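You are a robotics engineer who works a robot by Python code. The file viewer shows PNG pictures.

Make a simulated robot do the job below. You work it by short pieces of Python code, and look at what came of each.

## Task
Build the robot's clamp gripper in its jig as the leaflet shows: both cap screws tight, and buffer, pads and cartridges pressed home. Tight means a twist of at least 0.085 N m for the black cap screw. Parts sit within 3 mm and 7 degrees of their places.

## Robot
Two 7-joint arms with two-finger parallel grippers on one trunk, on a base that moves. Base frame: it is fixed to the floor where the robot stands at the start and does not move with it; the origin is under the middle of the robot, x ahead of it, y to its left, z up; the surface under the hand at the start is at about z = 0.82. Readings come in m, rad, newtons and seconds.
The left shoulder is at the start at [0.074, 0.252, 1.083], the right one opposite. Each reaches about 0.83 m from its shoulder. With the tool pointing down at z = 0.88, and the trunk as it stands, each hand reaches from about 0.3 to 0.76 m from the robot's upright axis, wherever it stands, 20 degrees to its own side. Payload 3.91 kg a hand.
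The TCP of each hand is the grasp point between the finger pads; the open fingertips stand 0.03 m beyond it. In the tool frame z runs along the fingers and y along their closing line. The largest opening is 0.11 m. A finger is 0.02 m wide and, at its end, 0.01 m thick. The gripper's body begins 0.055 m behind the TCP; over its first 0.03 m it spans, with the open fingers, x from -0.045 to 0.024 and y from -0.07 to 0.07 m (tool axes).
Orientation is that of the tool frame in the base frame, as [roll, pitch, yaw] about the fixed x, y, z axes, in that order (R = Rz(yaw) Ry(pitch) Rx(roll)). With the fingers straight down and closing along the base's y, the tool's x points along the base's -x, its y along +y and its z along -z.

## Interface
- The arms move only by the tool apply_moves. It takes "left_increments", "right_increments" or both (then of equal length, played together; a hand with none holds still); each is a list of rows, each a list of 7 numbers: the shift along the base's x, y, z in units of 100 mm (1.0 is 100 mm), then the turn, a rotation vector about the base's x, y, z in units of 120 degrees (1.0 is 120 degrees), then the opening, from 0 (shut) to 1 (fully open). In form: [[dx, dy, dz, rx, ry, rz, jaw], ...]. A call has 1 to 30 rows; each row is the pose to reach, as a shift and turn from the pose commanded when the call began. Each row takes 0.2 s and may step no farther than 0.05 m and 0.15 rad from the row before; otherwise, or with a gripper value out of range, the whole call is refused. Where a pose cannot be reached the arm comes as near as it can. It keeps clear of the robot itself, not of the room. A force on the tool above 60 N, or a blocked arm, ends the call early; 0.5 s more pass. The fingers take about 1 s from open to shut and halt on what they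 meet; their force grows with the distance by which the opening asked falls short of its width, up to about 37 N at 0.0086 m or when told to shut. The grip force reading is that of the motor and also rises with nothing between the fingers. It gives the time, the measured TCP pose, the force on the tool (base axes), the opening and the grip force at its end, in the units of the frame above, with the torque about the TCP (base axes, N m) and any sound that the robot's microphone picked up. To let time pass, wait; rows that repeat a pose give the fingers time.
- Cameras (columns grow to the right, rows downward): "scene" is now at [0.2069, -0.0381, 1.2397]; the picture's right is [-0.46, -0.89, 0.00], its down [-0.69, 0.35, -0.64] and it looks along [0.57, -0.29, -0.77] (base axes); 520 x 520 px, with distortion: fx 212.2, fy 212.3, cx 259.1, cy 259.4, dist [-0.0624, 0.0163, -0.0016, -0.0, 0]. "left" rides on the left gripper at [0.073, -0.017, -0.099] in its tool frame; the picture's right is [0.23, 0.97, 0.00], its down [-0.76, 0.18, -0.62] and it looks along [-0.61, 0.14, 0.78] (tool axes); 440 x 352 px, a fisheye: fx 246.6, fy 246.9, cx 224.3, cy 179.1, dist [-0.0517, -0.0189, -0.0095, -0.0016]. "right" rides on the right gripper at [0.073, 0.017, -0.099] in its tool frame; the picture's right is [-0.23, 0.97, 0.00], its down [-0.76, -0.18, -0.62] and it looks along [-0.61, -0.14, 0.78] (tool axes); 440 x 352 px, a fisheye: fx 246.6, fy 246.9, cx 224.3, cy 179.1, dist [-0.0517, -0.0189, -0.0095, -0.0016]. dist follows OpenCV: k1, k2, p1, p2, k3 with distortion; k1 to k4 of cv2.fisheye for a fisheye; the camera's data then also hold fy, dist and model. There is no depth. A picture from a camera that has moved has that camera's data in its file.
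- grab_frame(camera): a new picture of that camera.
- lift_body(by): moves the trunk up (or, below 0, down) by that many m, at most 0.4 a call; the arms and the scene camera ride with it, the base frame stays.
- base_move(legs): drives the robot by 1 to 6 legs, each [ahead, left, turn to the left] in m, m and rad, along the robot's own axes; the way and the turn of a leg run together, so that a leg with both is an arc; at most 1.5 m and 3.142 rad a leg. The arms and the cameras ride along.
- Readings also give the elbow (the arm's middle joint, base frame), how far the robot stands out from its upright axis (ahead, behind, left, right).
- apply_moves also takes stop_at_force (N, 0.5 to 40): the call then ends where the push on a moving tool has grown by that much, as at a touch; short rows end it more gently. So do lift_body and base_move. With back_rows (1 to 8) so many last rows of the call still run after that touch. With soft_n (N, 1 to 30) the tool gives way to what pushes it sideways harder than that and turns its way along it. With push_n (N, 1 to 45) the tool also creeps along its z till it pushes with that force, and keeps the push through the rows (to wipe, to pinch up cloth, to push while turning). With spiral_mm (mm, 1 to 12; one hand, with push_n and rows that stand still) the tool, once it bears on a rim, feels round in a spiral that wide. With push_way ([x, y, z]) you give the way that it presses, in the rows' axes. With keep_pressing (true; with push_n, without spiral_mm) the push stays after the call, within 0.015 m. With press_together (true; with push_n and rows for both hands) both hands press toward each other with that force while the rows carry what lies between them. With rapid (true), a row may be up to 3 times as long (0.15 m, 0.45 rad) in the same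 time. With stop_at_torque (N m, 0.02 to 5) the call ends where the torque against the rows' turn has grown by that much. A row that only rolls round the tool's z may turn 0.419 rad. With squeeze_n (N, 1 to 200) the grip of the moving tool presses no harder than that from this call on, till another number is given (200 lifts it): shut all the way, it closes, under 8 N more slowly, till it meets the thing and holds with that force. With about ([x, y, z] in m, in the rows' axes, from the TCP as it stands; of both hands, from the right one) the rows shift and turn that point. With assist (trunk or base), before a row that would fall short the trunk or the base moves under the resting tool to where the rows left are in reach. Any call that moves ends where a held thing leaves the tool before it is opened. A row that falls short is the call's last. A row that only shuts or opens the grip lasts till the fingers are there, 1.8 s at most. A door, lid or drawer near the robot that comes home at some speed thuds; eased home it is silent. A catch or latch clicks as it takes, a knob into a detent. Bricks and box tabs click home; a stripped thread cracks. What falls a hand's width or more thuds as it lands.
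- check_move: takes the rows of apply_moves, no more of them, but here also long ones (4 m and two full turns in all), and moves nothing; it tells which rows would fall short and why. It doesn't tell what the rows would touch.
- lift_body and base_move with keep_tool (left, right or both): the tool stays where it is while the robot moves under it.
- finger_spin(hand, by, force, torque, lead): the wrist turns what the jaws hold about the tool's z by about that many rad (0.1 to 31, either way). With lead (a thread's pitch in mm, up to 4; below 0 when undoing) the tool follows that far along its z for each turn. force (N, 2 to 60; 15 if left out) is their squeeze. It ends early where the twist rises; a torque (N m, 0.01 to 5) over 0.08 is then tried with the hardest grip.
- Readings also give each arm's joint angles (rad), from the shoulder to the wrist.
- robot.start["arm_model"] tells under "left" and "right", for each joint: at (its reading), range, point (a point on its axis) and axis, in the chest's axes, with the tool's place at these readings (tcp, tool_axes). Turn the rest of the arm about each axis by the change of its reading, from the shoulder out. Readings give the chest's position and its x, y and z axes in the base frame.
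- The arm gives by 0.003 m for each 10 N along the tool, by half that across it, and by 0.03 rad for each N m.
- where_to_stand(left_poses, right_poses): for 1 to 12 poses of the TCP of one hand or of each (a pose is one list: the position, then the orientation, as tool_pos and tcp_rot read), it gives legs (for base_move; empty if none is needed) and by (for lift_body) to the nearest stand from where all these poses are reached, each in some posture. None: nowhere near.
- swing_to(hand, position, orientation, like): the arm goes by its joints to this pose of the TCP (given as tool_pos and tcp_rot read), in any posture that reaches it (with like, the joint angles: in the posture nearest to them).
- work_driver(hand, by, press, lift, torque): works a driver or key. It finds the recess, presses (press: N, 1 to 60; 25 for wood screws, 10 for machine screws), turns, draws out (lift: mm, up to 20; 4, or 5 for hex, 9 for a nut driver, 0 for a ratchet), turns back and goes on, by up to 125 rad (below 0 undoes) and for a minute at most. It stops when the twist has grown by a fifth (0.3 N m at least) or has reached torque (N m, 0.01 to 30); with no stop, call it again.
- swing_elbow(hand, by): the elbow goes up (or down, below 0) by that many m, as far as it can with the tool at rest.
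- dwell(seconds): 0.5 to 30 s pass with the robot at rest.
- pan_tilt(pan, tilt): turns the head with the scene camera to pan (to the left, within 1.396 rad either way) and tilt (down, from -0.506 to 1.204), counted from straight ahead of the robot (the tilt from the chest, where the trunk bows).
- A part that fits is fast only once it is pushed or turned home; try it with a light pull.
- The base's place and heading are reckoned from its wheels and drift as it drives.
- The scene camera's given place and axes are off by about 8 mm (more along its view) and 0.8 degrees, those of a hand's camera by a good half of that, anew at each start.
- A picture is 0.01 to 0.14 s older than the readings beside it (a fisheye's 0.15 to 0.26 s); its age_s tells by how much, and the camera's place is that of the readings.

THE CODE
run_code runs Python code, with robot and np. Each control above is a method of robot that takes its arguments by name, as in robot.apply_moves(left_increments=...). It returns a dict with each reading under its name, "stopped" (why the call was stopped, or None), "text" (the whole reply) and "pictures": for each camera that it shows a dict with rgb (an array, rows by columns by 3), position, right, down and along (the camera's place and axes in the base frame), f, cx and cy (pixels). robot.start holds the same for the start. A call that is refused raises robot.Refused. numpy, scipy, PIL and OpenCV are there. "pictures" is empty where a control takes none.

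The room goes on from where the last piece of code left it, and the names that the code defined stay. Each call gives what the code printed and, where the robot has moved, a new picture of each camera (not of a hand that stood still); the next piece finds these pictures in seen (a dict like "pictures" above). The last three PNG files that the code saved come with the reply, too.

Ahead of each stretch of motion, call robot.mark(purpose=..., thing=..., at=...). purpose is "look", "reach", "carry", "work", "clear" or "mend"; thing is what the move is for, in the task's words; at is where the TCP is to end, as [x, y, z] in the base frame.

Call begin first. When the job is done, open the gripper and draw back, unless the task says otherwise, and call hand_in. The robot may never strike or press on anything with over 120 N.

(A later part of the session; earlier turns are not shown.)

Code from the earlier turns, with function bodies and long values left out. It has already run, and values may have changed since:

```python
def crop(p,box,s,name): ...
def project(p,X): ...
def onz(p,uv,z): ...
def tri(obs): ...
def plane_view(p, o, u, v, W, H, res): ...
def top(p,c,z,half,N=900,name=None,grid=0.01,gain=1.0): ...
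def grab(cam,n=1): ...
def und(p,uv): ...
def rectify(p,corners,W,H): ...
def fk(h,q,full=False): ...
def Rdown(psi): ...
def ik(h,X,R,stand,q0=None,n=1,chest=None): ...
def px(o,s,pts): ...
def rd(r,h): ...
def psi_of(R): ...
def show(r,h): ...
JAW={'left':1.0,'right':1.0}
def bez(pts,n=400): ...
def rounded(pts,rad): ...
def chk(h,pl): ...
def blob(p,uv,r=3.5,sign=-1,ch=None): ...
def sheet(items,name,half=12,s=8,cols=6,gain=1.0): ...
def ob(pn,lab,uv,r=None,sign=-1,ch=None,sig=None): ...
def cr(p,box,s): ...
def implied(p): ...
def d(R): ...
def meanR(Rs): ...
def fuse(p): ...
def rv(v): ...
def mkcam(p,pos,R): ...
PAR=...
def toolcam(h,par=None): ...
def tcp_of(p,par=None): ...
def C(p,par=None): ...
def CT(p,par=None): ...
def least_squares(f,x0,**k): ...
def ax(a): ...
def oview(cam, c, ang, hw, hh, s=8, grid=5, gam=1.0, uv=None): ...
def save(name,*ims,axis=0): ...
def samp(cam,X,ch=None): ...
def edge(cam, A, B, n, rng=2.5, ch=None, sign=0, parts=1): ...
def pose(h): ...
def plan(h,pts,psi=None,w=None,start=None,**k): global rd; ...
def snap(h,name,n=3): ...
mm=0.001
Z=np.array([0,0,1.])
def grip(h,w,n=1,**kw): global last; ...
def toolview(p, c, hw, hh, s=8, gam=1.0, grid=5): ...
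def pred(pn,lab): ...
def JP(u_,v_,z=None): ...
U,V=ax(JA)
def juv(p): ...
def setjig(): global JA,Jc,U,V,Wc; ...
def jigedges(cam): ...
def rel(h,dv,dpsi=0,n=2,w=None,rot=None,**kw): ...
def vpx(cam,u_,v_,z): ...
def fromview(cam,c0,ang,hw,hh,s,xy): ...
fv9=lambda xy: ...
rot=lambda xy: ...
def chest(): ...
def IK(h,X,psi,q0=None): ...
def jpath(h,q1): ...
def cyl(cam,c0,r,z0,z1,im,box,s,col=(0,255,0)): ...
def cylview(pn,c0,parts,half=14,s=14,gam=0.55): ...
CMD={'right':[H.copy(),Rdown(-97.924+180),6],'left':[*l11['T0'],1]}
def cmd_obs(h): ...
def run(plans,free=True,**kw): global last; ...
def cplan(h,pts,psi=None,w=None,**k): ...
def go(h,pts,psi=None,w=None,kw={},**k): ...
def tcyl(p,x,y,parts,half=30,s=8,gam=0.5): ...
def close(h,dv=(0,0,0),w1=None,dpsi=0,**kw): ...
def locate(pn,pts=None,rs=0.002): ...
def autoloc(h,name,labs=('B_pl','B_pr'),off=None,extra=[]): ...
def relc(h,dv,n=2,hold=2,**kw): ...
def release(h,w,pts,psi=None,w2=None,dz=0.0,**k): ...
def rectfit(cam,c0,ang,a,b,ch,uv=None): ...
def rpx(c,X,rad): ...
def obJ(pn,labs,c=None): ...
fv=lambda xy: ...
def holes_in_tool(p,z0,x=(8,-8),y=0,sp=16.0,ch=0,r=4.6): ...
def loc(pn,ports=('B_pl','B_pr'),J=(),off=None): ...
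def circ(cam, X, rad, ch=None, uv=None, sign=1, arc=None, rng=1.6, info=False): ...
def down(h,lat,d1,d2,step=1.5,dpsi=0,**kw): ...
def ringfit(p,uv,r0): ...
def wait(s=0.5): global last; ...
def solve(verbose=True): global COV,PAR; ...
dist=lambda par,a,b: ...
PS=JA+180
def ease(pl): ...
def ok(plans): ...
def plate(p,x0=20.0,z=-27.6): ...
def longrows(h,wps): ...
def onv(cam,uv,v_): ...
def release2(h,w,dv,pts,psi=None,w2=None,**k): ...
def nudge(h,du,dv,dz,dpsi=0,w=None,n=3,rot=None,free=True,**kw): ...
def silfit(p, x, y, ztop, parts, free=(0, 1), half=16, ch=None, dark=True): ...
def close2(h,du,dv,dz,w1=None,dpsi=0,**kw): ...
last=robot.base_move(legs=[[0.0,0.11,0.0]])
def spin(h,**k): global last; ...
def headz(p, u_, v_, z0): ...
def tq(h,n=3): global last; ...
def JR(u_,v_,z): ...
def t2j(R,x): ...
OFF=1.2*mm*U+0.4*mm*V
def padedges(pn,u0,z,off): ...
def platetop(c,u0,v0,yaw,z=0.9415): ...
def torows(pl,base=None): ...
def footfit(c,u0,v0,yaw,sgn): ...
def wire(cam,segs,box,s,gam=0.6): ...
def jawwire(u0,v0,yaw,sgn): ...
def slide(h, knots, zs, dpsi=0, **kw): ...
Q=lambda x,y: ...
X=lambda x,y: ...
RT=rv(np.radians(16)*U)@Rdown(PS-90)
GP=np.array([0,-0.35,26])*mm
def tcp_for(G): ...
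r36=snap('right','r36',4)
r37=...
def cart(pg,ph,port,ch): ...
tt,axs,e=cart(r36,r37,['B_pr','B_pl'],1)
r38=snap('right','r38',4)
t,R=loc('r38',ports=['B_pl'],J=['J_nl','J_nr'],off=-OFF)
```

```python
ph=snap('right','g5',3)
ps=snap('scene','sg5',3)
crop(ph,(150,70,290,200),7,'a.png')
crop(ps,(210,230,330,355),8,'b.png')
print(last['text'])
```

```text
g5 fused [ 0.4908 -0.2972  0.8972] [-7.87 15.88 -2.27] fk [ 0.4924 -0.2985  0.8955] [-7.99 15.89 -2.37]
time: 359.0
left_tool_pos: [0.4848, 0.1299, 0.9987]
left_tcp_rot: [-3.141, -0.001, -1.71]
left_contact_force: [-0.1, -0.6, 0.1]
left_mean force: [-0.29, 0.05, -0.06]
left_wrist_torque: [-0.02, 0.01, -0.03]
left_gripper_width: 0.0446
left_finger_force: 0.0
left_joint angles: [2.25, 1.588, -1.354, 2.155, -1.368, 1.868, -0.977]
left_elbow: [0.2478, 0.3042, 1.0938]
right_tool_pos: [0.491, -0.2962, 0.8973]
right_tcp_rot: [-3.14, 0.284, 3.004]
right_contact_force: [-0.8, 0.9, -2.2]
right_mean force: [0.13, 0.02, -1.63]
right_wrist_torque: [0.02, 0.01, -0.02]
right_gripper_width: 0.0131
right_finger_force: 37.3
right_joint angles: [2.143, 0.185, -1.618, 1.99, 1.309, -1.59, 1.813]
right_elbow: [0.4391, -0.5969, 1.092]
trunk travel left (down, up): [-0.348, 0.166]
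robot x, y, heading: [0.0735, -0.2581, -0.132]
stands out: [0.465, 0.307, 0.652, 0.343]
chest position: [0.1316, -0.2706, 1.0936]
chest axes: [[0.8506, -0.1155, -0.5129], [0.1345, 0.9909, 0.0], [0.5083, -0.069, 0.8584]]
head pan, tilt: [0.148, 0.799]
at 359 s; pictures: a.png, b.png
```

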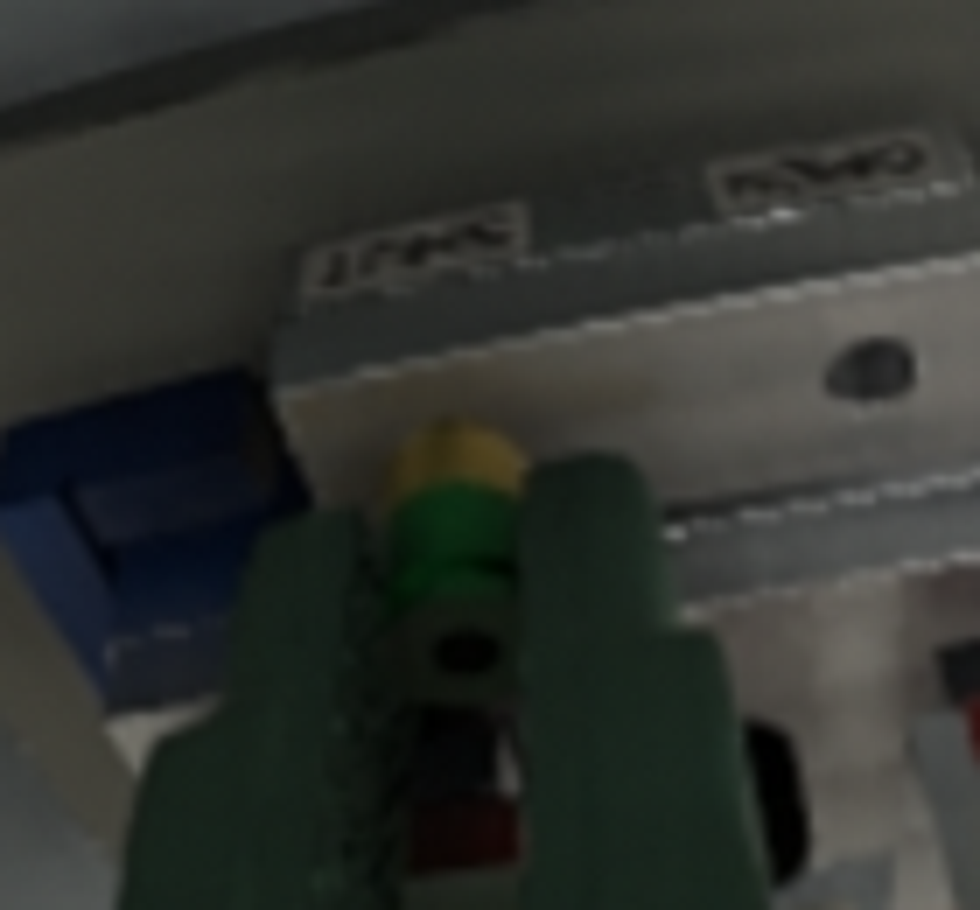

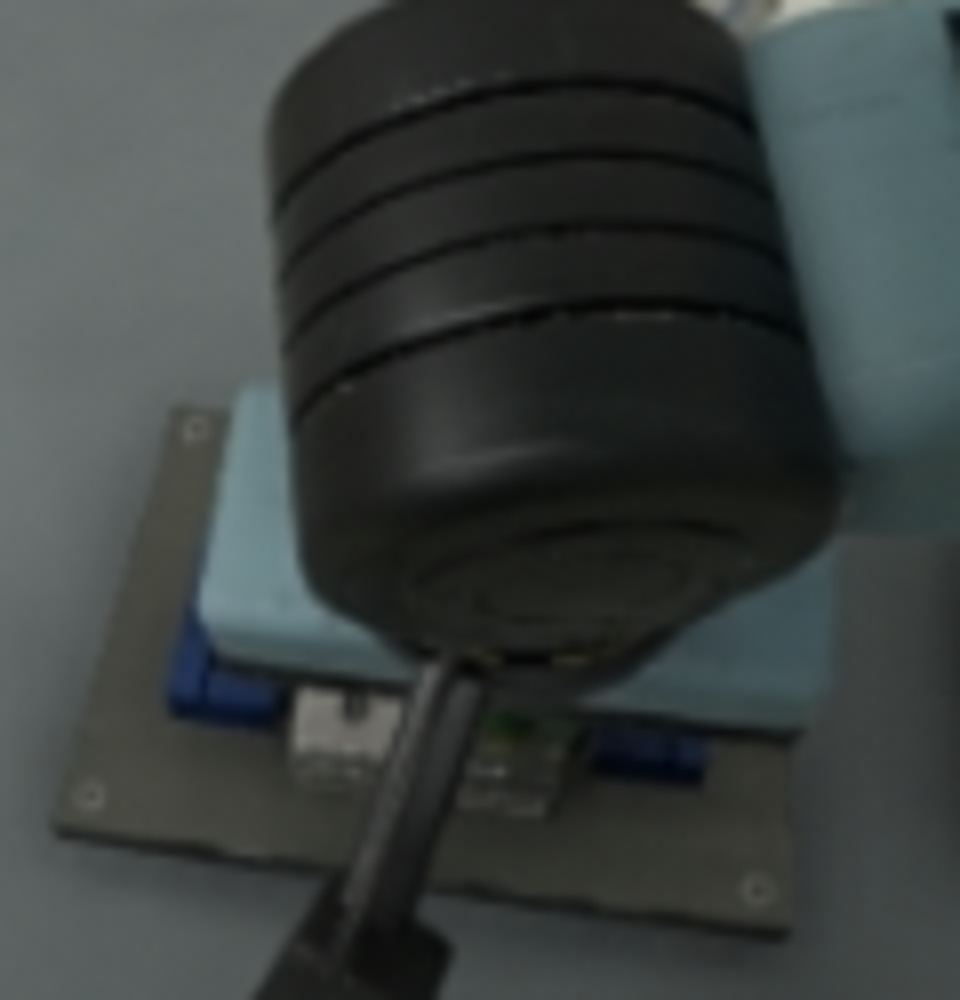

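```python
robot.mark(purpose='work',thing='green cartridge',at=list(map(float,CMD['right'][0]-0.005*Z)))
down('right',(0.3,0.3),0,13,step=1.3,stop_at_force=20)
print(last['text'])
t,R=pose('right'); print(juv(t))
```

```text
right t 362.1 pos [ 0.4914 -0.2977  0.8912] psi -8.00 tilt [15.83 -2.32] F [-2.1, 1.1, 0.5] T [-0.01, 0.1, 0.01] w 0.0131 ff 36.6 q [ 2.13  0.18 -1.62  1.99  1.3  -1.59  1.81] stopped: stopped in row 11 (right hand): the force on the tool changed by as much as was asked; the commanded pose now lies on the row's line, as far along as the tool got
   > right joints allow a turn about the tool's z of: [1.396, -4.887]
   > heard: snap
   > stopped in row 11 (right hand): the force on the tool changed by as much as was asked; the commanded pose now lies on the row's line, as far along as the tool got
    right at [ 21.46 -44.45 891.13] [-8.06 15.79 -2.27] err [0. 0. 0.]
time: 362.1
left_tool_pos: [0.4844, 0.13, 0.999]
left_tcp_rot: [-3.141, -0.001, -1.71]
left_contact_force: [0.0, 0.8, 0.5]
left_wrist_torque: [0.02, 0.02, -0.02]
left_gripper_width: 0.0446
left_finger_force: 0.1
left_joint angles: [2.25, 1.588, -1.354, 2.155, -1.368, 1.868, -0.977]
left_elbow: [0.2478, 0.3042, 1.0938]
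right_tool_pos: [0.4914, -0.2977, 0.8912]
right_tcp_rot: [-3.14, 0.283, 3.002]
right_contact_force: [-2.1, 1.1, 0.5]
right_wrist_torque: [-0.01, 0.1, 0.01]
right_gripper_width: 0.0131
right_finger_force: 36.6
right_joint angles: [2.131, 0.185, -1.62, 1.986, 1.299, -1.588, 1.81]
right_elbow: [0.4377, -0.602, 1.0912]
right joints allow a turn about the tool's z of: [1.396, -4.887]
trunk travel left (down, up): [-0.348, 0.166]
robot x, y, heading: [0.0735, -0.2581, -0.132]
stands out: [0.464, 0.307, 0.652, 0.344]
chest position: [0.1312, -0.2706, 1.0936]
chest axes: [[0.8508, -0.1154, -0.5127], [0.1345, 0.9909, 0.0001], [0.508, -0.069, 0.8586]]
head pan, tilt: [0.148, 0.799]
heard: snap
stopped in row 11 (right hand): the force on the tool changed by as much as was asked; the commanded pose now lies on the row's line, as far along as the tool got
[ 21.46 -44.45 891.13]
at 362 s; pictures: scene, right
```

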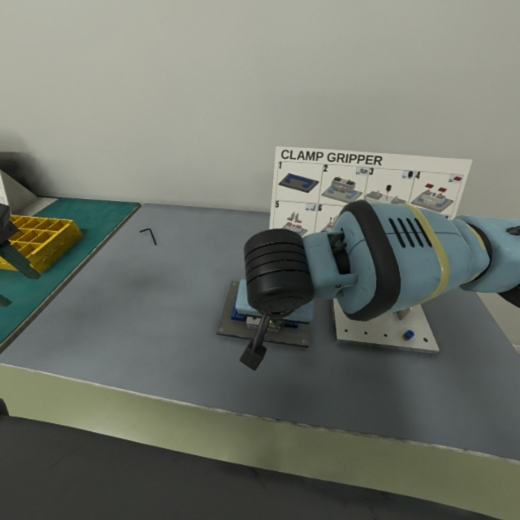

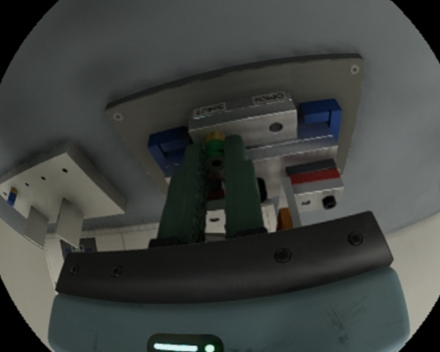

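```python
robot.mark(purpose='work',thing='green cartridge',at=list(map(float,CMD['right'][0]+0.0015*Z)))
relc('right',Z*0.0016,2,3)
print(last['text'])
ph=snap('right','g6',3)
t,R=loc('g6',ports=['B_pl'],J=['J_nl','J_nr'],off=-OFF)
top2=circ(ph['C'],t+R@tt,2.75,ch=1,info=True,rng=1.2); print('slip',(top2-(t+R@tt))*1000)
print('shoulder',juv(t+R@(tt-0.021*axs)),'port',juv(PAR['B_pr']), 'axis', R@axs)
crop(ph,(150,70,290,200),7,'a.png')
```

```text
right t 363.1 pos [ 0.4914 -0.2978  0.8912] psi -8.00 tilt [15.89 -2.26] F [0.0, 0.1, -3.3] T [0.0, 0.1, 0.02] w 0.0131 ff 36.7 q [ 2.13  0.18 -1.62  1.99  1.3  -1.59  1.81] stopped: None
   > left_mean force: [-0.17, 0.09, -0.19]
   > right_mean force: [-0.7, 0.4, -3.4]
   > right joints allow a turn about the tool's z of: [1.396, -4.887]
    right at [ 21.56 -44.49 891.14] [-8.08 15.87 -2.23]
time: 363.1
left_tool_pos: [0.4848, 0.1299, 0.9988]
left_tcp_rot: [-3.141, -0.001, -1.71]
left_contact_force: [-0.2, 0.3, 0.8]
left_mean force: [-0.17, 0.09, -0.19]
left_wrist_torque: [0.0, -0.01, 0.02]
left_gripper_width: 0.0446
left_finger_force: 0.0
left_joint angles: [2.25, 1.588, -1.354, 2.155, -1.368, 1.868, -0.977]
left_elbow: [0.2478, 0.3042, 1.0938]
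right_tool_pos: [0.4914, -0.2978, 0.8912]
right_tcp_rot: [3.142, 0.284, 3.002]
right_contact_force: [0.0, 0.1, -3.3]
right_mean force: [-0.7, 0.4, -3.4]
right_wrist_torque: [0.0, 0.1, 0.02]
right_gripper_width: 0.0131
right_finger_force: 36.7
right_joint angles: [2.131, 0.185, -1.62, 1.99, 1.297, -1.588, 1.813]
right_elbow: [0.4377, -0.602, 1.0912]
right joints allow a turn about the tool's z of: [1.396, -4.887]
trunk travel left (down, up): [-0.348, 0.166]
robot x, y, heading: [0.0735, -0.2581, -0.132]
stands out: [0.465, 0.307, 0.652, 0.344]
chest position: [0.1317, -0.2706, 1.0936]
chest axes: [[0.8506, -0.1155, -0.513], [0.1345, 0.9909, 0.0], [0.5083, -0.069, 0.8584]]
head pan, tilt: [0.148, 0.799]
g6 fused [ 0.4913 -0.2984  0.8911] [-8.08 15.87 -2.23] fk [ 0.4923 -0.2979  0.8913] [-7.97 15.85 -2.19]
g6 located [ 19.79 -46.09 891.67] [-8.11 15.87 -2.15] offset uvz [-1.8 -1.6  0.5] res [[-0.2, 0.1], [0.3, -0.1], [0.2, -0.1]]
circle [ 497.09 -297.71  871.91] r 2.87
slip [-0.2517 -0.1401  0.    ]
shoulder [ 19.84 -38.54 850.91] port [ 20.57 -37.53 850.74] axis [-0.0031 -0.0023  1.    ]
at 363 s; pictures: scene, a.png
```

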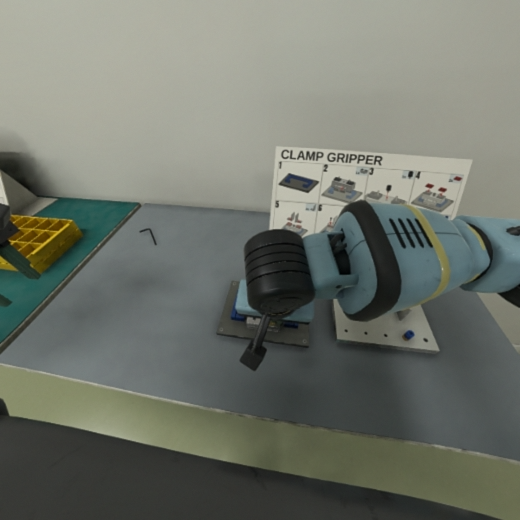

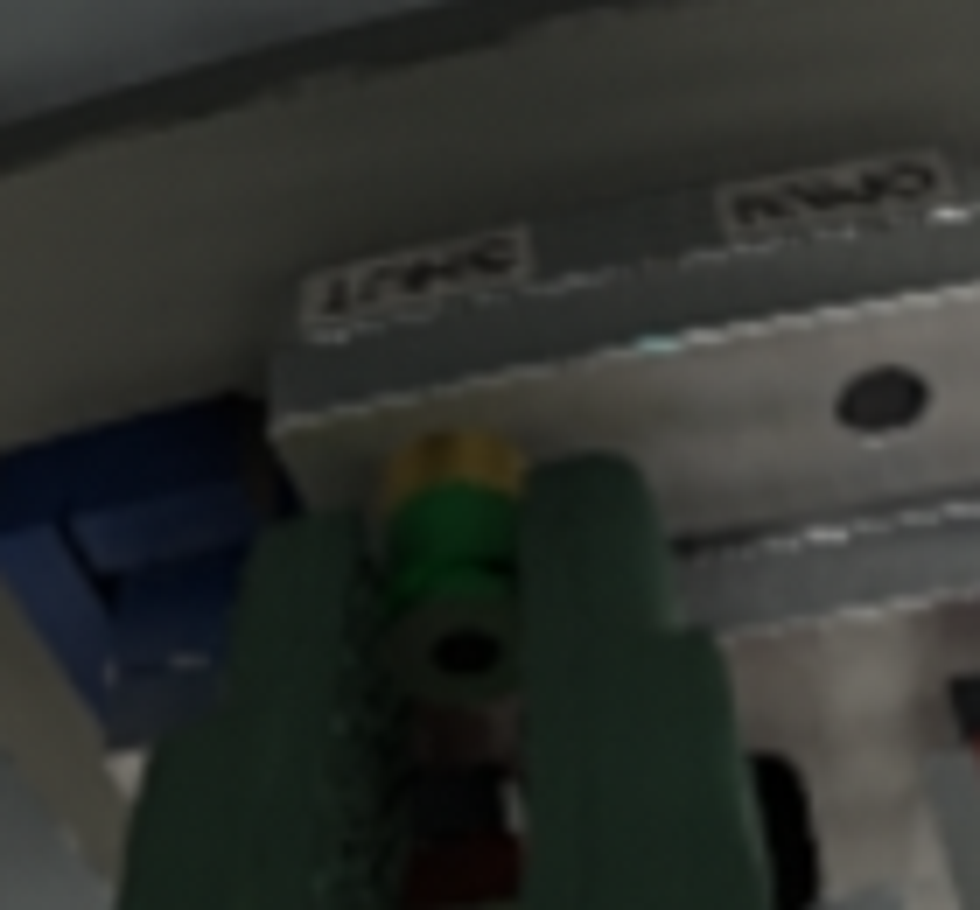

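```python
print(GP, juv(PAR['blue']), juv(PAR['green']))
print(juv(tcp_for(JR(289.9,-29,0.872))))
```

```text
[ 0.     -0.0003  0.026 ] [289.79 -29.18 854.52] [329.71 -29.07 854.52]
[290.75 -35.77 896.99]
at 363 s; pictures: none, as the robot has not moved
```

```python
p0=CMD['right'][0].copy(); H=tcp_for(JR(290.6,-28.6,0.872))
pl=ease(release2('right',0.024,(0,0,0),[p0-0.036*RT[:,2]-0.003*V,H+0.022*Z-0.008*V,H],PS-90,0.026,R1=RT,v=0.03,rad=0.018))
for a,b,c in pl: print(juv(p0+a),round(c*110,1))
if ok({'right':pl}):
    robot.mark(purpose='clear',thing='green cartridge',at=list(map(float,p0+pl[0][0])))
    run({'right':pl[:1]},free=False)
    robot.mark(purpose='reach',thing='blue cartridge',at=list(map(float,H)))
    run({'right':pl[1:]})
    wait()
    pb=snap('right','b1',3)
    top=circ(C('b1'),PAR['blue']+OFF,2.8,ch=2,info=True)
    t,R=pb['T0']; print('top',juv(top),'G',juv(t+R@GP))
    crop(pb,(150,50,290,180),7,'a.png')
```

```text
[ 21.46 -44.45 892.73] 24.0
[ 21.46 -48.81 904.41] 24.1
[ 26.92 -55.82 923.75] 24.2
[ 53.95 -55.69 926.33] 24.4
[ 81.6  -54.26 925.48] 24.6
[109.25 -52.82 924.62] 24.7
[136.9  -51.39 923.77] 24.9
[164.56 -49.95 922.91] 25.1
[192.21 -48.52 922.06] 25.3
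[219.86 -47.08 921.2 ] 25.4
[247.51 -45.65 920.35] 25.6
[275.16 -44.2  919.47] 25.8
[291.42 -39.63 908.71] 25.9
[291.45 -36.01 898.75] 26.0
[291.45 -35.37 896.99] 26.0
15 every row is in reach
right t 363.7 pos [ 0.4912 -0.299   0.8938] psi -8.00 tilt [15.89 -2.26] F [0.3, -0.4, 0.4] T [0.0, 0.0, 0.02] w 0.0237 ff 0.0 q [ 2.13  0.18 -1.62  1.99  1.3  -1.59  1.81] stopped: None
   > left_mean force: [-0.18, 0.12, -0.24]
   > right_mean force: [0.09, 0.07, -1.62]
   > right joints allow a turn about the tool's z of: [1.396, -4.887]
    right at [ 21.6  -44.18 893.21] [-8.04 15.82 -2.22]
right t 366.9 pos [ 0.4633 -0.5673  0.8965] psi -8.00 tilt [15.51 -2.21] F [-0.1, 1.1, 0.2] T [0.0, 0.0, -0.01] w 0.0266 ff 0.2 q [ 2.1   1.09 -1.59  2.35  1.29 -1.48  1.28] stopped: None
   > right joints allow a turn about the tool's z of: [1.745, -4.363]
    right at [291.83 -34.79 896.34] [-8.   15.43 -2.12] err [ 0.2  0.3 -0.3]
mean F [0.2, -0.15, -0.03] [0.12, -0.27, 0.24]
b1 fused [ 0.4634 -0.5672  0.8968] [-8.   15.43 -2.08] fk [ 0.4629 -0.567   0.8984] [-8.07 15.44 -2.13]
circle [ 468.95 -568.04  854.52] r 2.68
top [291.7  -29.19 854.52] G [291.94 -27.73 871.74]
at 367 s; pictures: scene, right, a.png
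```

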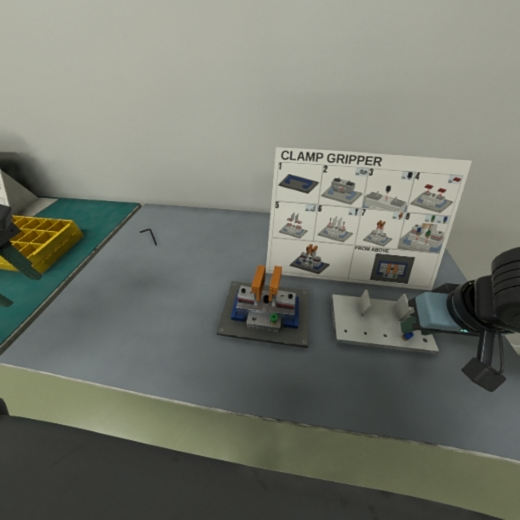

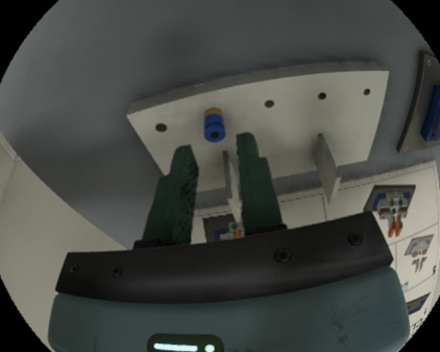

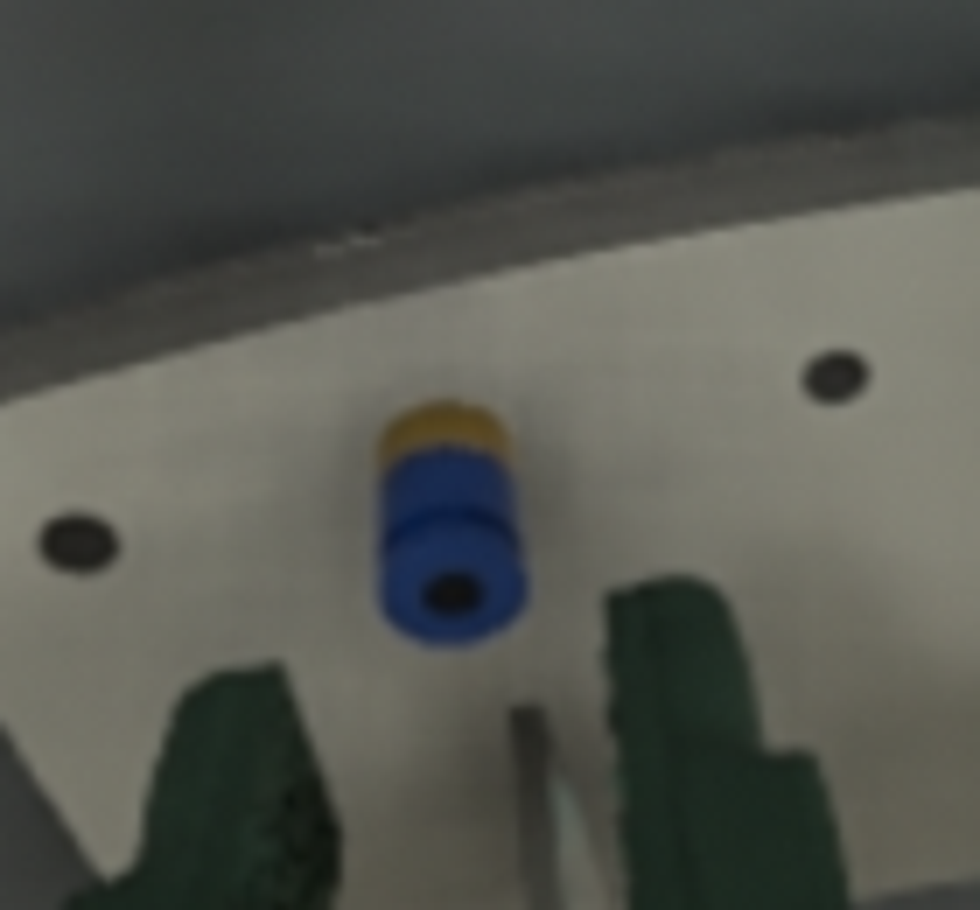

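```python
cam=C('b1')
from scipy.optimize import least_squares as LS
def onplane(cam,px,z,x0):
    return (lambda s:np.array([s[0],s[1],z]))(LS(lambda x:np.ravel(project(cam,np.array([x[0],x[1],z])))-np.array(px),x0[:2]).x)
print('post foot',juv(onplane(cam,(225.0,150.7),0.8335,top)))
print('green top in tool',tt*1000)
```

```text
post foot [291.67  10.59 833.5 ]
green top in tool [-1.6748 -0.1294 21.0692]
at 367 s; pictures: none, as the robot has not moved
```

```python
robot.mark(purpose='reach',thing='blue cartridge',at=list(map(float,CMD['right'][0]+(-0.25*U-1.3*V-21.4*Z)*mm)))
nudge('right',-0.25,-1.3,-21.4,n=4,w=0.022)
close('right')
wait()
pg=snap('right','b2',3)
t0,R0=pg['T0']; top=circ(C('b2'),t0+R0@GP+(0.8545-(t0+R0@GP)[2])*Z,2.75,ch=2,info=True,rng=1.2); print('top in tool',R0.T@(top-t0)*1000, juv(top))
crop(pg,(150,70,290,200),7,'a.png')
```

```text
right t 368.4 pos [ 0.4616 -0.5678  0.8747] psi -8.00 tilt [15.46 -2.21] F [0.6, 0.6, 0.5] T [-0.01, -0.02, 0.0] w 0.0237 ff 0.0 q [ 2.05  1.09 -1.61  2.36  1.23 -1.45  1.3 ] stopped: None
   > right joints allow a turn about the tool's z of: [1.745, -4.363]
    right at [291.59 -36.93 875.06] [-7.97 15.45 -2.2 ] err [ 0.1 -0.4 -0.1]
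right t 369.0 pos [ 0.4616 -0.568   0.8747] psi -8.00 tilt [15.46 -2.21] F [-0.4, 0.0, -0.9] T [0.04, -0.01, 0.0] w 0.0129 ff 37.4 q [ 2.05  1.09 -1.61  2.36  1.23 -1.45  1.3 ] stopped: None
   > left_mean force: [-0.16, -0.18, 0.0]
   > right_mean force: [-0.14, -0.02, -0.06]
   > right joints allow a turn about the tool's z of: [1.745, -4.363]
    right at [291.74 -36.91 875.01] [-7.98 15.45 -2.2 ]
mean F [-0.09, 0.33, 0.16] [0.09, -0.49, -0.19]
b2 fused [ 0.4612 -0.567   0.875 ] [-7.97 15.45 -2.2 ] fk [ 0.461  -0.5666  0.8763] [-8.03 15.34 -2.12]
circle [ 468.15 -568.06  854.5 ] r 2.64
top in tool [-1.1404 -0.1109 21.6352] [291.82 -29.98 854.5 ]
at 370 s; pictures: scene, right, a.png
```

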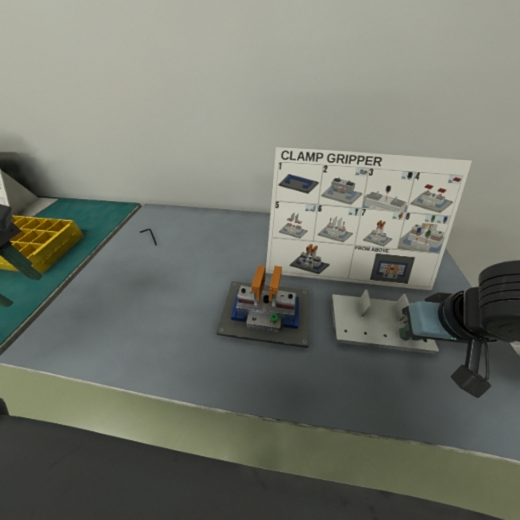

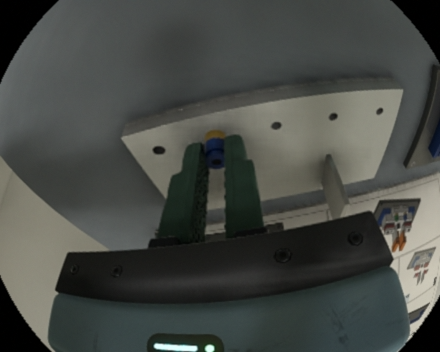

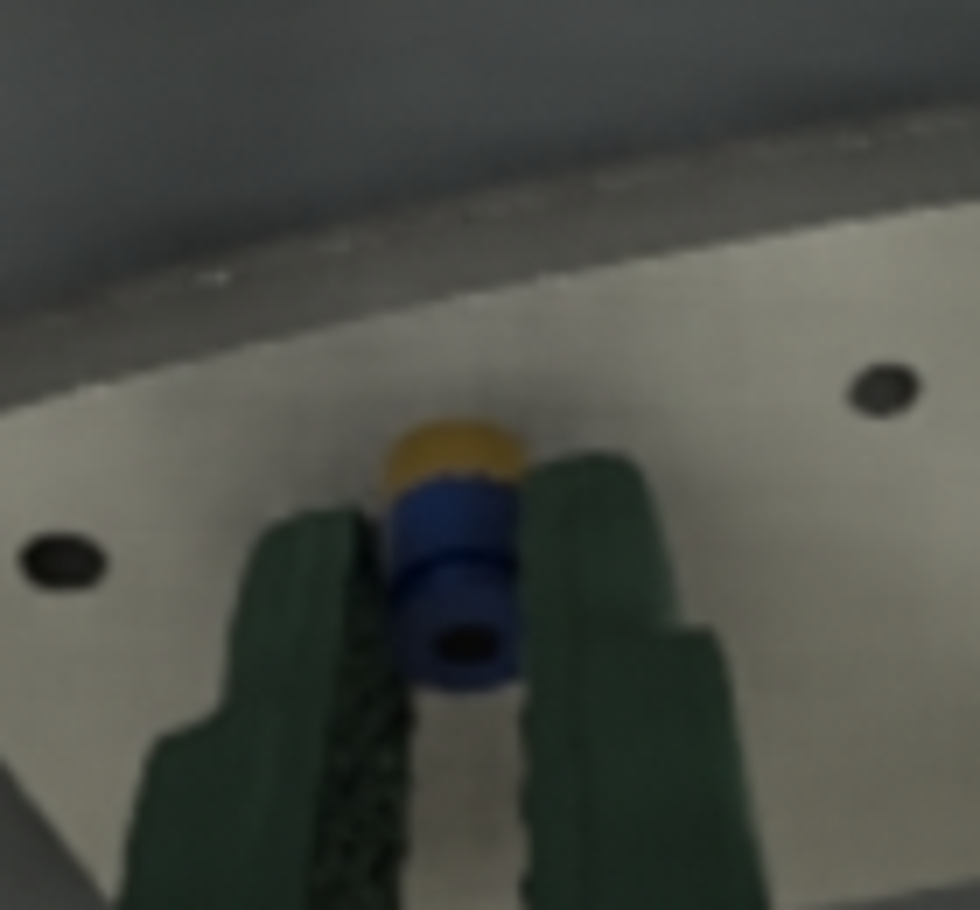

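```python
p0=CMD['right'][0].copy(); T=tcp_for(JR(-19.2,-37.3,0.884))
pl=ease(cplan('right',[p0+0.062*Z,T+0.031*Z-0.008*V,T],PS-90,v=0.026,rad=0.02,R1=pg['T0'][1]))
for a,b,c in pl: print(juv(p0+a),round(c*110,1),np.degrees(b.as_rotvec()).round(2))
if ok({'right':pl}):
    robot.mark(purpose='carry',thing='blue cartridge',at=list(map(float,T-0.017*Z)))
    run({'right':pl})
    wait()
    ph=snap('right','b3',3)
    crop(ph,(130,60,290,200),6,'b.png')
```

```text
[291.46 -36.56 886.52] 0.0 [-0.  0. -0.]
[291.46 -36.56 906.64] 0.0 [-0.  0. -0.]
[287.55 -36.76 930.98] 0.0 [-0.    0.01 -0.  ]
[264.28 -37.92 937.44] 0.0 [-0.    0.01 -0.  ]
[239.16 -39.18 937.67] 0.0 [-0.01  0.01 -0.  ]
[214.04 -40.44 937.9 ] 0.0 [-0.01  0.02 -0.  ]
[188.92 -41.69 938.12] 0.0 [-0.01  0.02 -0.  ]
[163.8  -42.95 938.35] 0.0 [-0.01  0.03 -0.  ]
[138.68 -44.21 938.58] 0.0 [-0.02  0.03 -0.  ]
[113.56 -45.46 938.8 ] 0.0 [-0.02  0.04 -0.  ]
[ 88.44 -46.72 939.03] 0.0 [-0.02  0.04 -0.  ]
[ 63.31 -47.98 939.26] 0.0 [-0.02  0.05 -0.  ]
[ 38.19 -49.24 939.48] 0.0 [-0.02  0.05 -0.  ]
[ 13.07 -50.49 939.71] 0.0 [-0.03  0.06 -0.  ]
[-11.65 -51.02 937.17] 0.0 [-0.03  0.06 -0.  ]
[-18.35 -46.89 919.95] 0.0 [-0.03  0.06 -0.  ]
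[-18.35 -44.49 910.64] 0.0 [-0.03  0.06 -0.  ]
[-18.35 -44.07 908.99] 0.0 [-0.03  0.06 -0.  ]
18 every row is in reach
right t 373.4 pos [ 0.4977 -0.2573  0.9087] psi -8.00 tilt [15.47 -2.14] F [-0.2, -0.2, 0.3] T [0.02, 0.0, 0.02] w 0.0124 ff 36.5 q [ 2.17  0.07 -1.6   1.87  1.35 -1.59  1.81] stopped: None
   > right joints allow a turn about the tool's z of: [1.222, -4.712]
    right at [-19.84 -44.11 909.25] [-8.03 15.39 -2.08] err [-1.1 -0.   0.2]
mean F [0.19, 0.12, -0.47] [0.19, -0.35, -0.03]
b3 fused [ 0.4972 -0.2577  0.9094] [-8.03 15.38 -2.12] fk [ 0.4977 -0.2587  0.9093] [-7.94 15.47 -2.21]
at 374 s; pictures: scene, right, b.png
```

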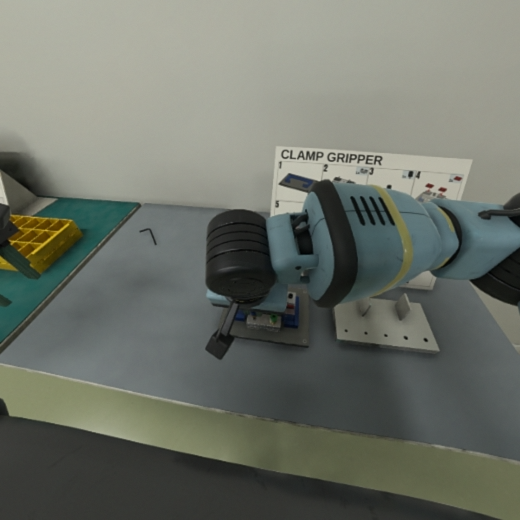

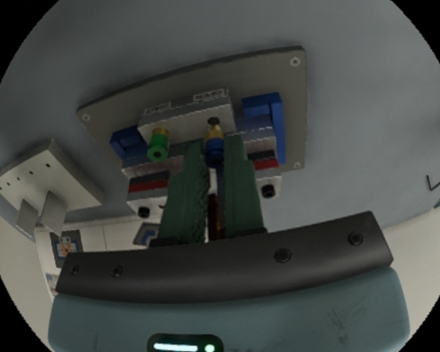

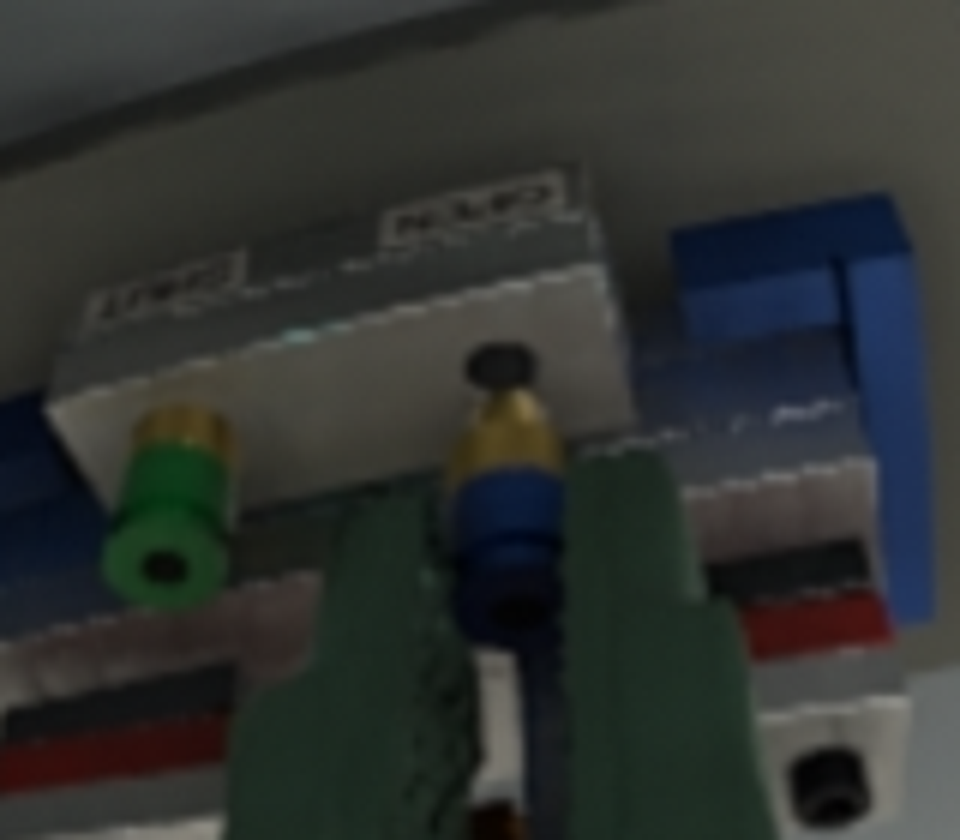

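```python
ttb,axb,offb=cart(pg,ph,['B_pl'],2); print(offb)
from PIL import Image
def cr(p,box,s): 
    im=Image.fromarray(np.clip(p['rgb'].astype(float)*1.7,0,255).astype(np.uint8)).crop(box); return np.array(im.resize((im.width*s,im.height*s),Image.BICUBIC))
box=(195,110,235,175)
Image.fromarray(np.concatenate([cr(pg,box,14),cr(ph,box,14)],1)).save('b.png')
print(last['right_gripper_width'])
```

```text
circle [ 468.15 -568.06  854.5 ] r 2.64
top in tool [-1.1404 -0.1109 21.6352]
b3 located [-20.39 -46.07 910.2 ] [-8.06 15.38 -2.07] offset uvz [-0.8 -1.8  0.8] res [[-0.1, 0.1], [0.1, -0.1], [0.1, -0.1]]
circle [ 502.34 -257.79  889.68] r 2.76
slip [-0.0637 -0.1106  0.    ]
tip [-20.38 -39.16 860.68] port [-19.43 -37.52 850.74]
[ 0.95  1.64 -9.94]
0.0124
at 374 s; pictures: a.png, b.png
```

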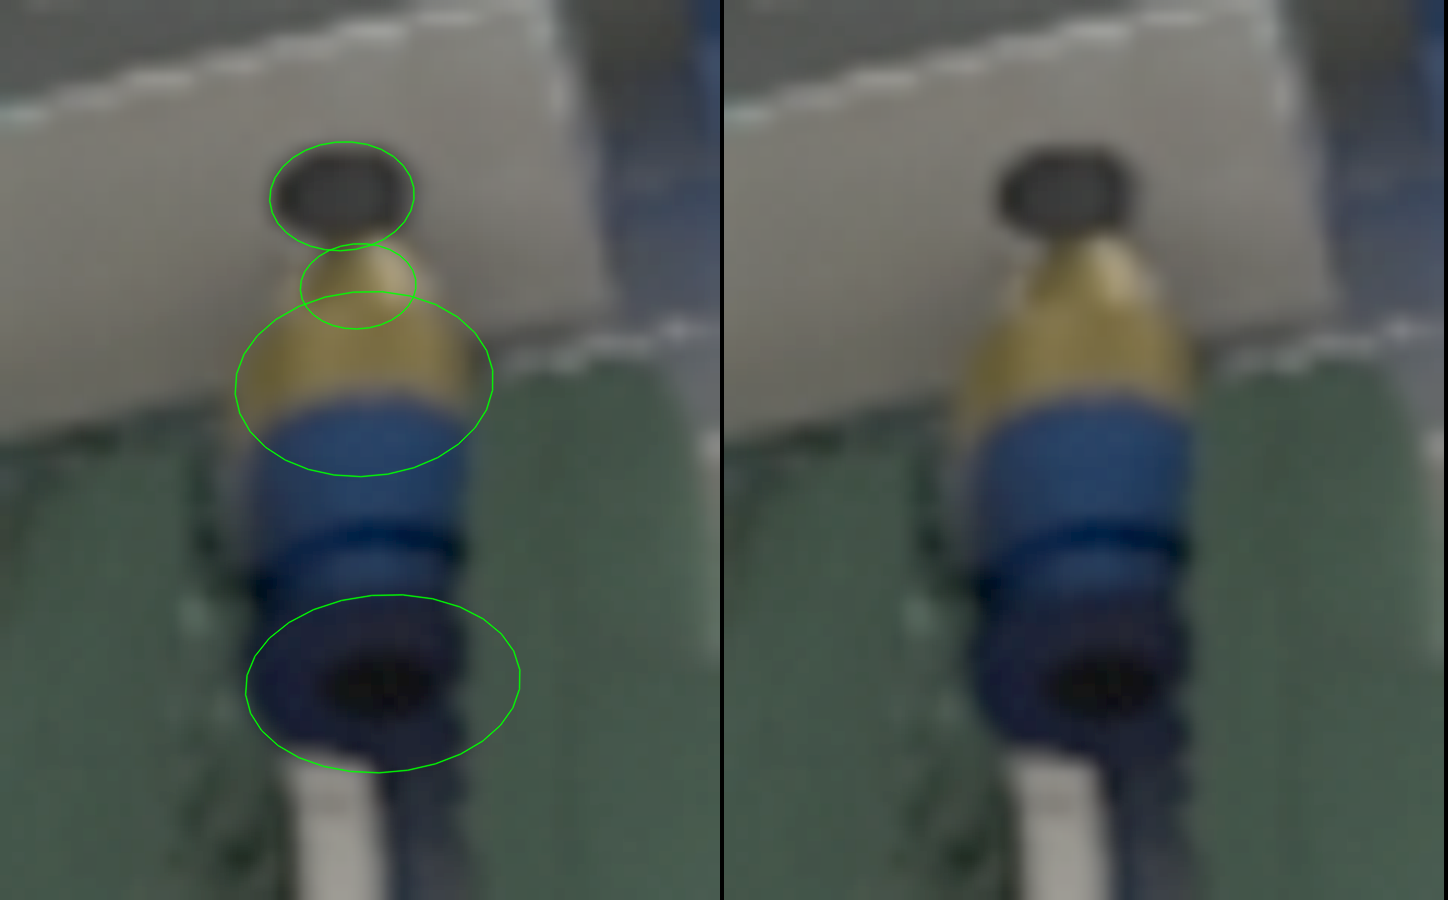

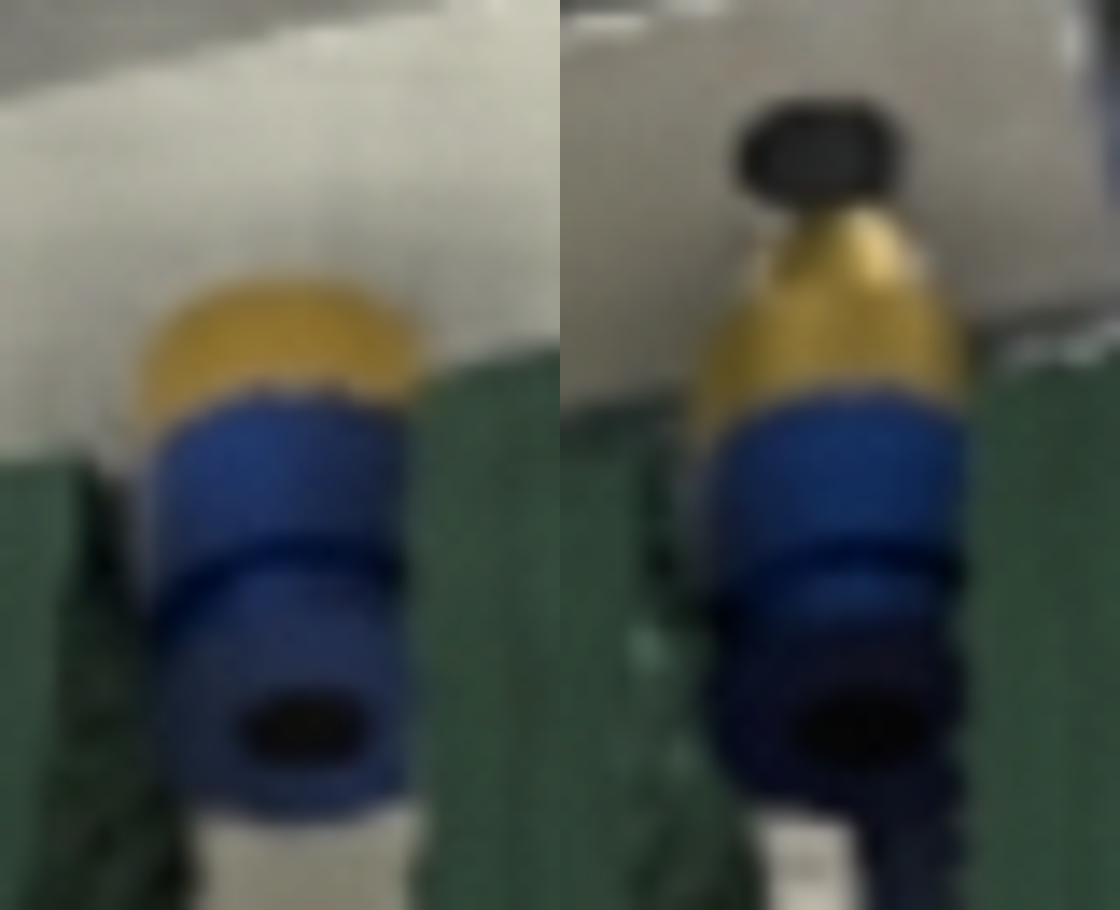

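```python
for z in (0.8705,0.8715,0.8725):
    g=circ(ph['C'],JP(20.5,-38,z),2.75,ch=1,info=True,rng=1.2); print(juv(g))
print(juv(CMD['right'][0]),CMD['right'][2], juv(ph['T0'][0]))
```

```text
circle [ 498.71 -298.78  870.5 ] r 2.75
[ 20.91 -37.07 870.5 ]
circle [ 497.82 -298.09  871.5 ] r 2.72
[ 20.35 -38.05 871.5 ]
circle [ 496.92 -297.4   872.5 ] r 2.70
[ 19.79 -39.03 872.5 ]
[-18.72 -44.08 909.06] 4 [-19.57 -44.23 909.39]
at 374 s; pictures: none, as the robot has not moved
```

```python
robot.mark(purpose='work',thing='blue cartridge',at=list(map(float,CMD['right'][0]+(0.5*U+0.7*V-17.4*Z)*mm)))
down('right',(0.5,0.7),6,31,step=1.5,stop_at_force=20)
pe=snap('right','b4',3)
t,R=pe['T0']; print('TCP',juv(t),'shoulder (reported frame)',juv(t+R@(ttb-0.021*axb)))
crop(pe,(130,60,290,200),6,'b.png')
```

```text
right t 377.8 pos [ 0.4974 -0.26    0.8935] psi -7.94 tilt [15.78 -2.29] F [-0.3, -0.1, 1.0] T [-0.06, 0.0, 0.01] w 0.0124 ff 36.7 q [ 2.14  0.07 -1.62  1.87  1.31 -1.58  1.82] stopped: stopped in row 17 (right hand): the force on the tool changed by as much as was asked; the commanded pose now lies on the row's line, as far along as the tool got
   > right joints allow a turn about the tool's z of: [1.396, -4.712]
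   > heard: snap
   > stopped in row 17 (right hand): the force on the tool changed by as much as was asked; the commanded pose now lies on the row's line, as far along as the tool got
    right at [-17.34 -44.01 893.1 ] [-8.01 15.81 -2.25] err [0. 0. 0.]
b4 fused [ 0.4971 -0.2599  0.8931] [-8.01 15.81 -2.25] fk [ 0.4979 -0.2589  0.8932] [-8.01 15.91 -2.17]
TCP [-17.34 -44.01 893.1 ] shoulder (reported frame) [-17.22 -36.74 851.64]
at 378 s; pictures: scene, right, b.png
```

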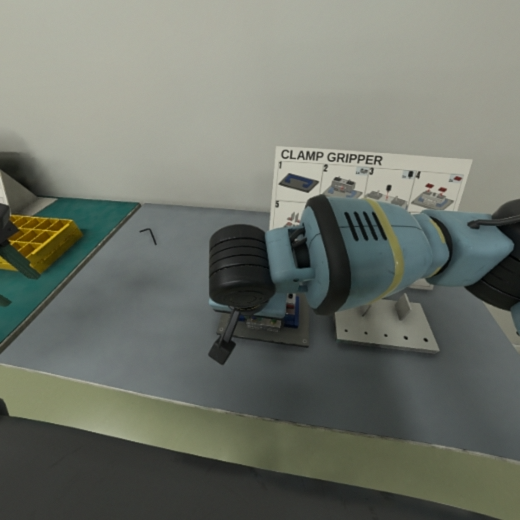

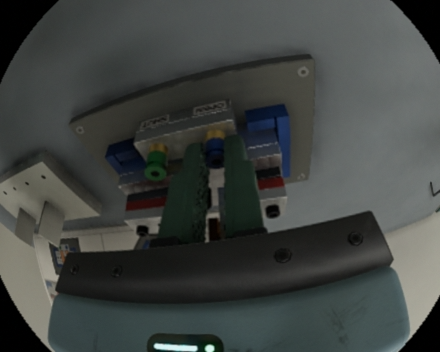

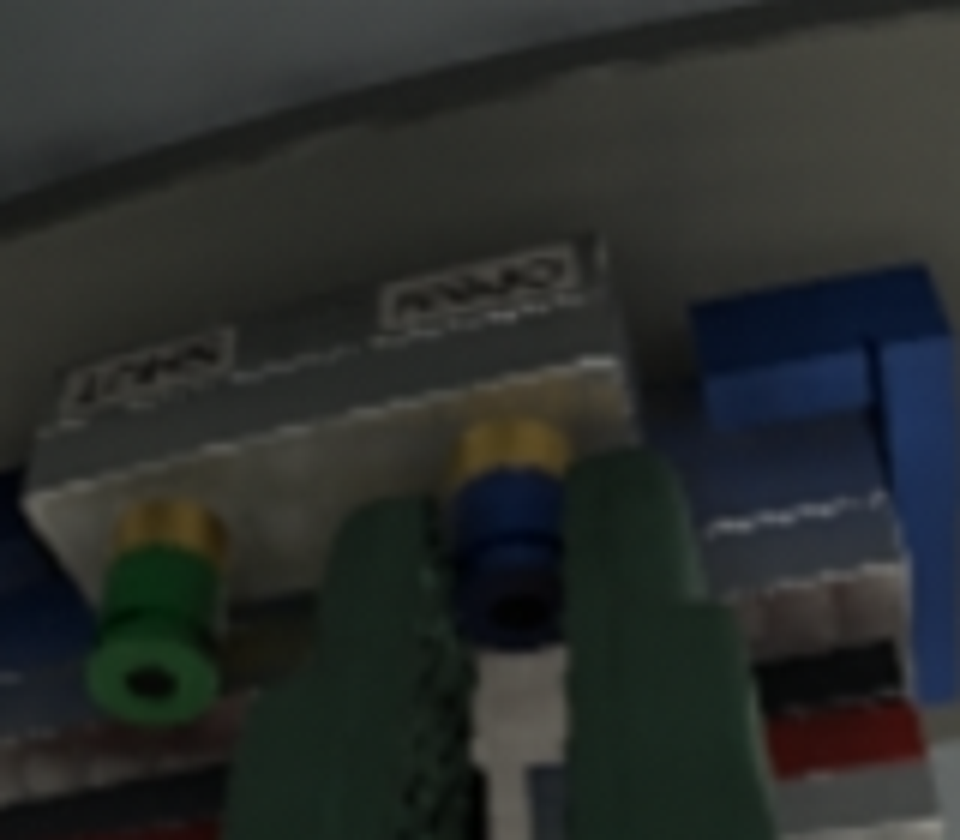

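```python
robot.mark(purpose='work',thing='blue cartridge',at=list(map(float,CMD['right'][0]+0.0015*Z)))
relc('right',Z*0.0017,2,3)
ph2=snap('right','b5',3)
t,R=loc('b5',ports=[],J=['J_nl','J_nr'],off=-OFF)
top2=circ(ph2['C'],t+R@ttb,2.75,ch=2,info=True,rng=1.2); print('slip',(top2-(t+R@ttb))*1000)
print('shoulder',juv(t+R@(ttb-0.021*axb)),'port',juv(PAR['B_pl']), 'axis', R@axb)
crop(ph2,(130,60,290,200),6,'b.png')
```

```text
right t 378.8 pos [ 0.4974 -0.26    0.8935] psi -7.94 tilt [15.67 -2.28] F [-0.6, 0.1, -4.1] T [0.02, -0.01, 0.0] w 0.0124 ff 37.0 q [ 2.14  0.07 -1.62  1.87  1.31 -1.58  1.82] stopped: None
   > left_mean force: [0.19, 0.37, -0.1]
   > right_mean force: [-0.49, 0.46, -3.03]
   > right joints allow a turn about the tool's z of: [1.396, -4.712]
    right at [-17.34 -44.   893.15] [-8.   15.72 -2.24]
b5 fused [ 0.4972 -0.2599  0.8931] [-8.   15.72 -2.24] fk [ 0.4978 -0.2594  0.8932] [-7.89 15.86 -2.3 ]
b5 located [-20.35 -45.8  893.45] [-8.03 15.72 -2.23] offset uvz [-3.  -1.8  0.3] res [[0.0, 0.0], [-0.0, -0.1]]
circle [ 502.7  -258.04  872.98] r 2.84
slip [-0.0919 -0.2277  0.    ]
shoulder [-20.24 -38.61 851.98] port [-19.43 -37.52 850.74] axis [-0.005   0.0004  1.    ]
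at 379 s; pictures: scene, b.png
```

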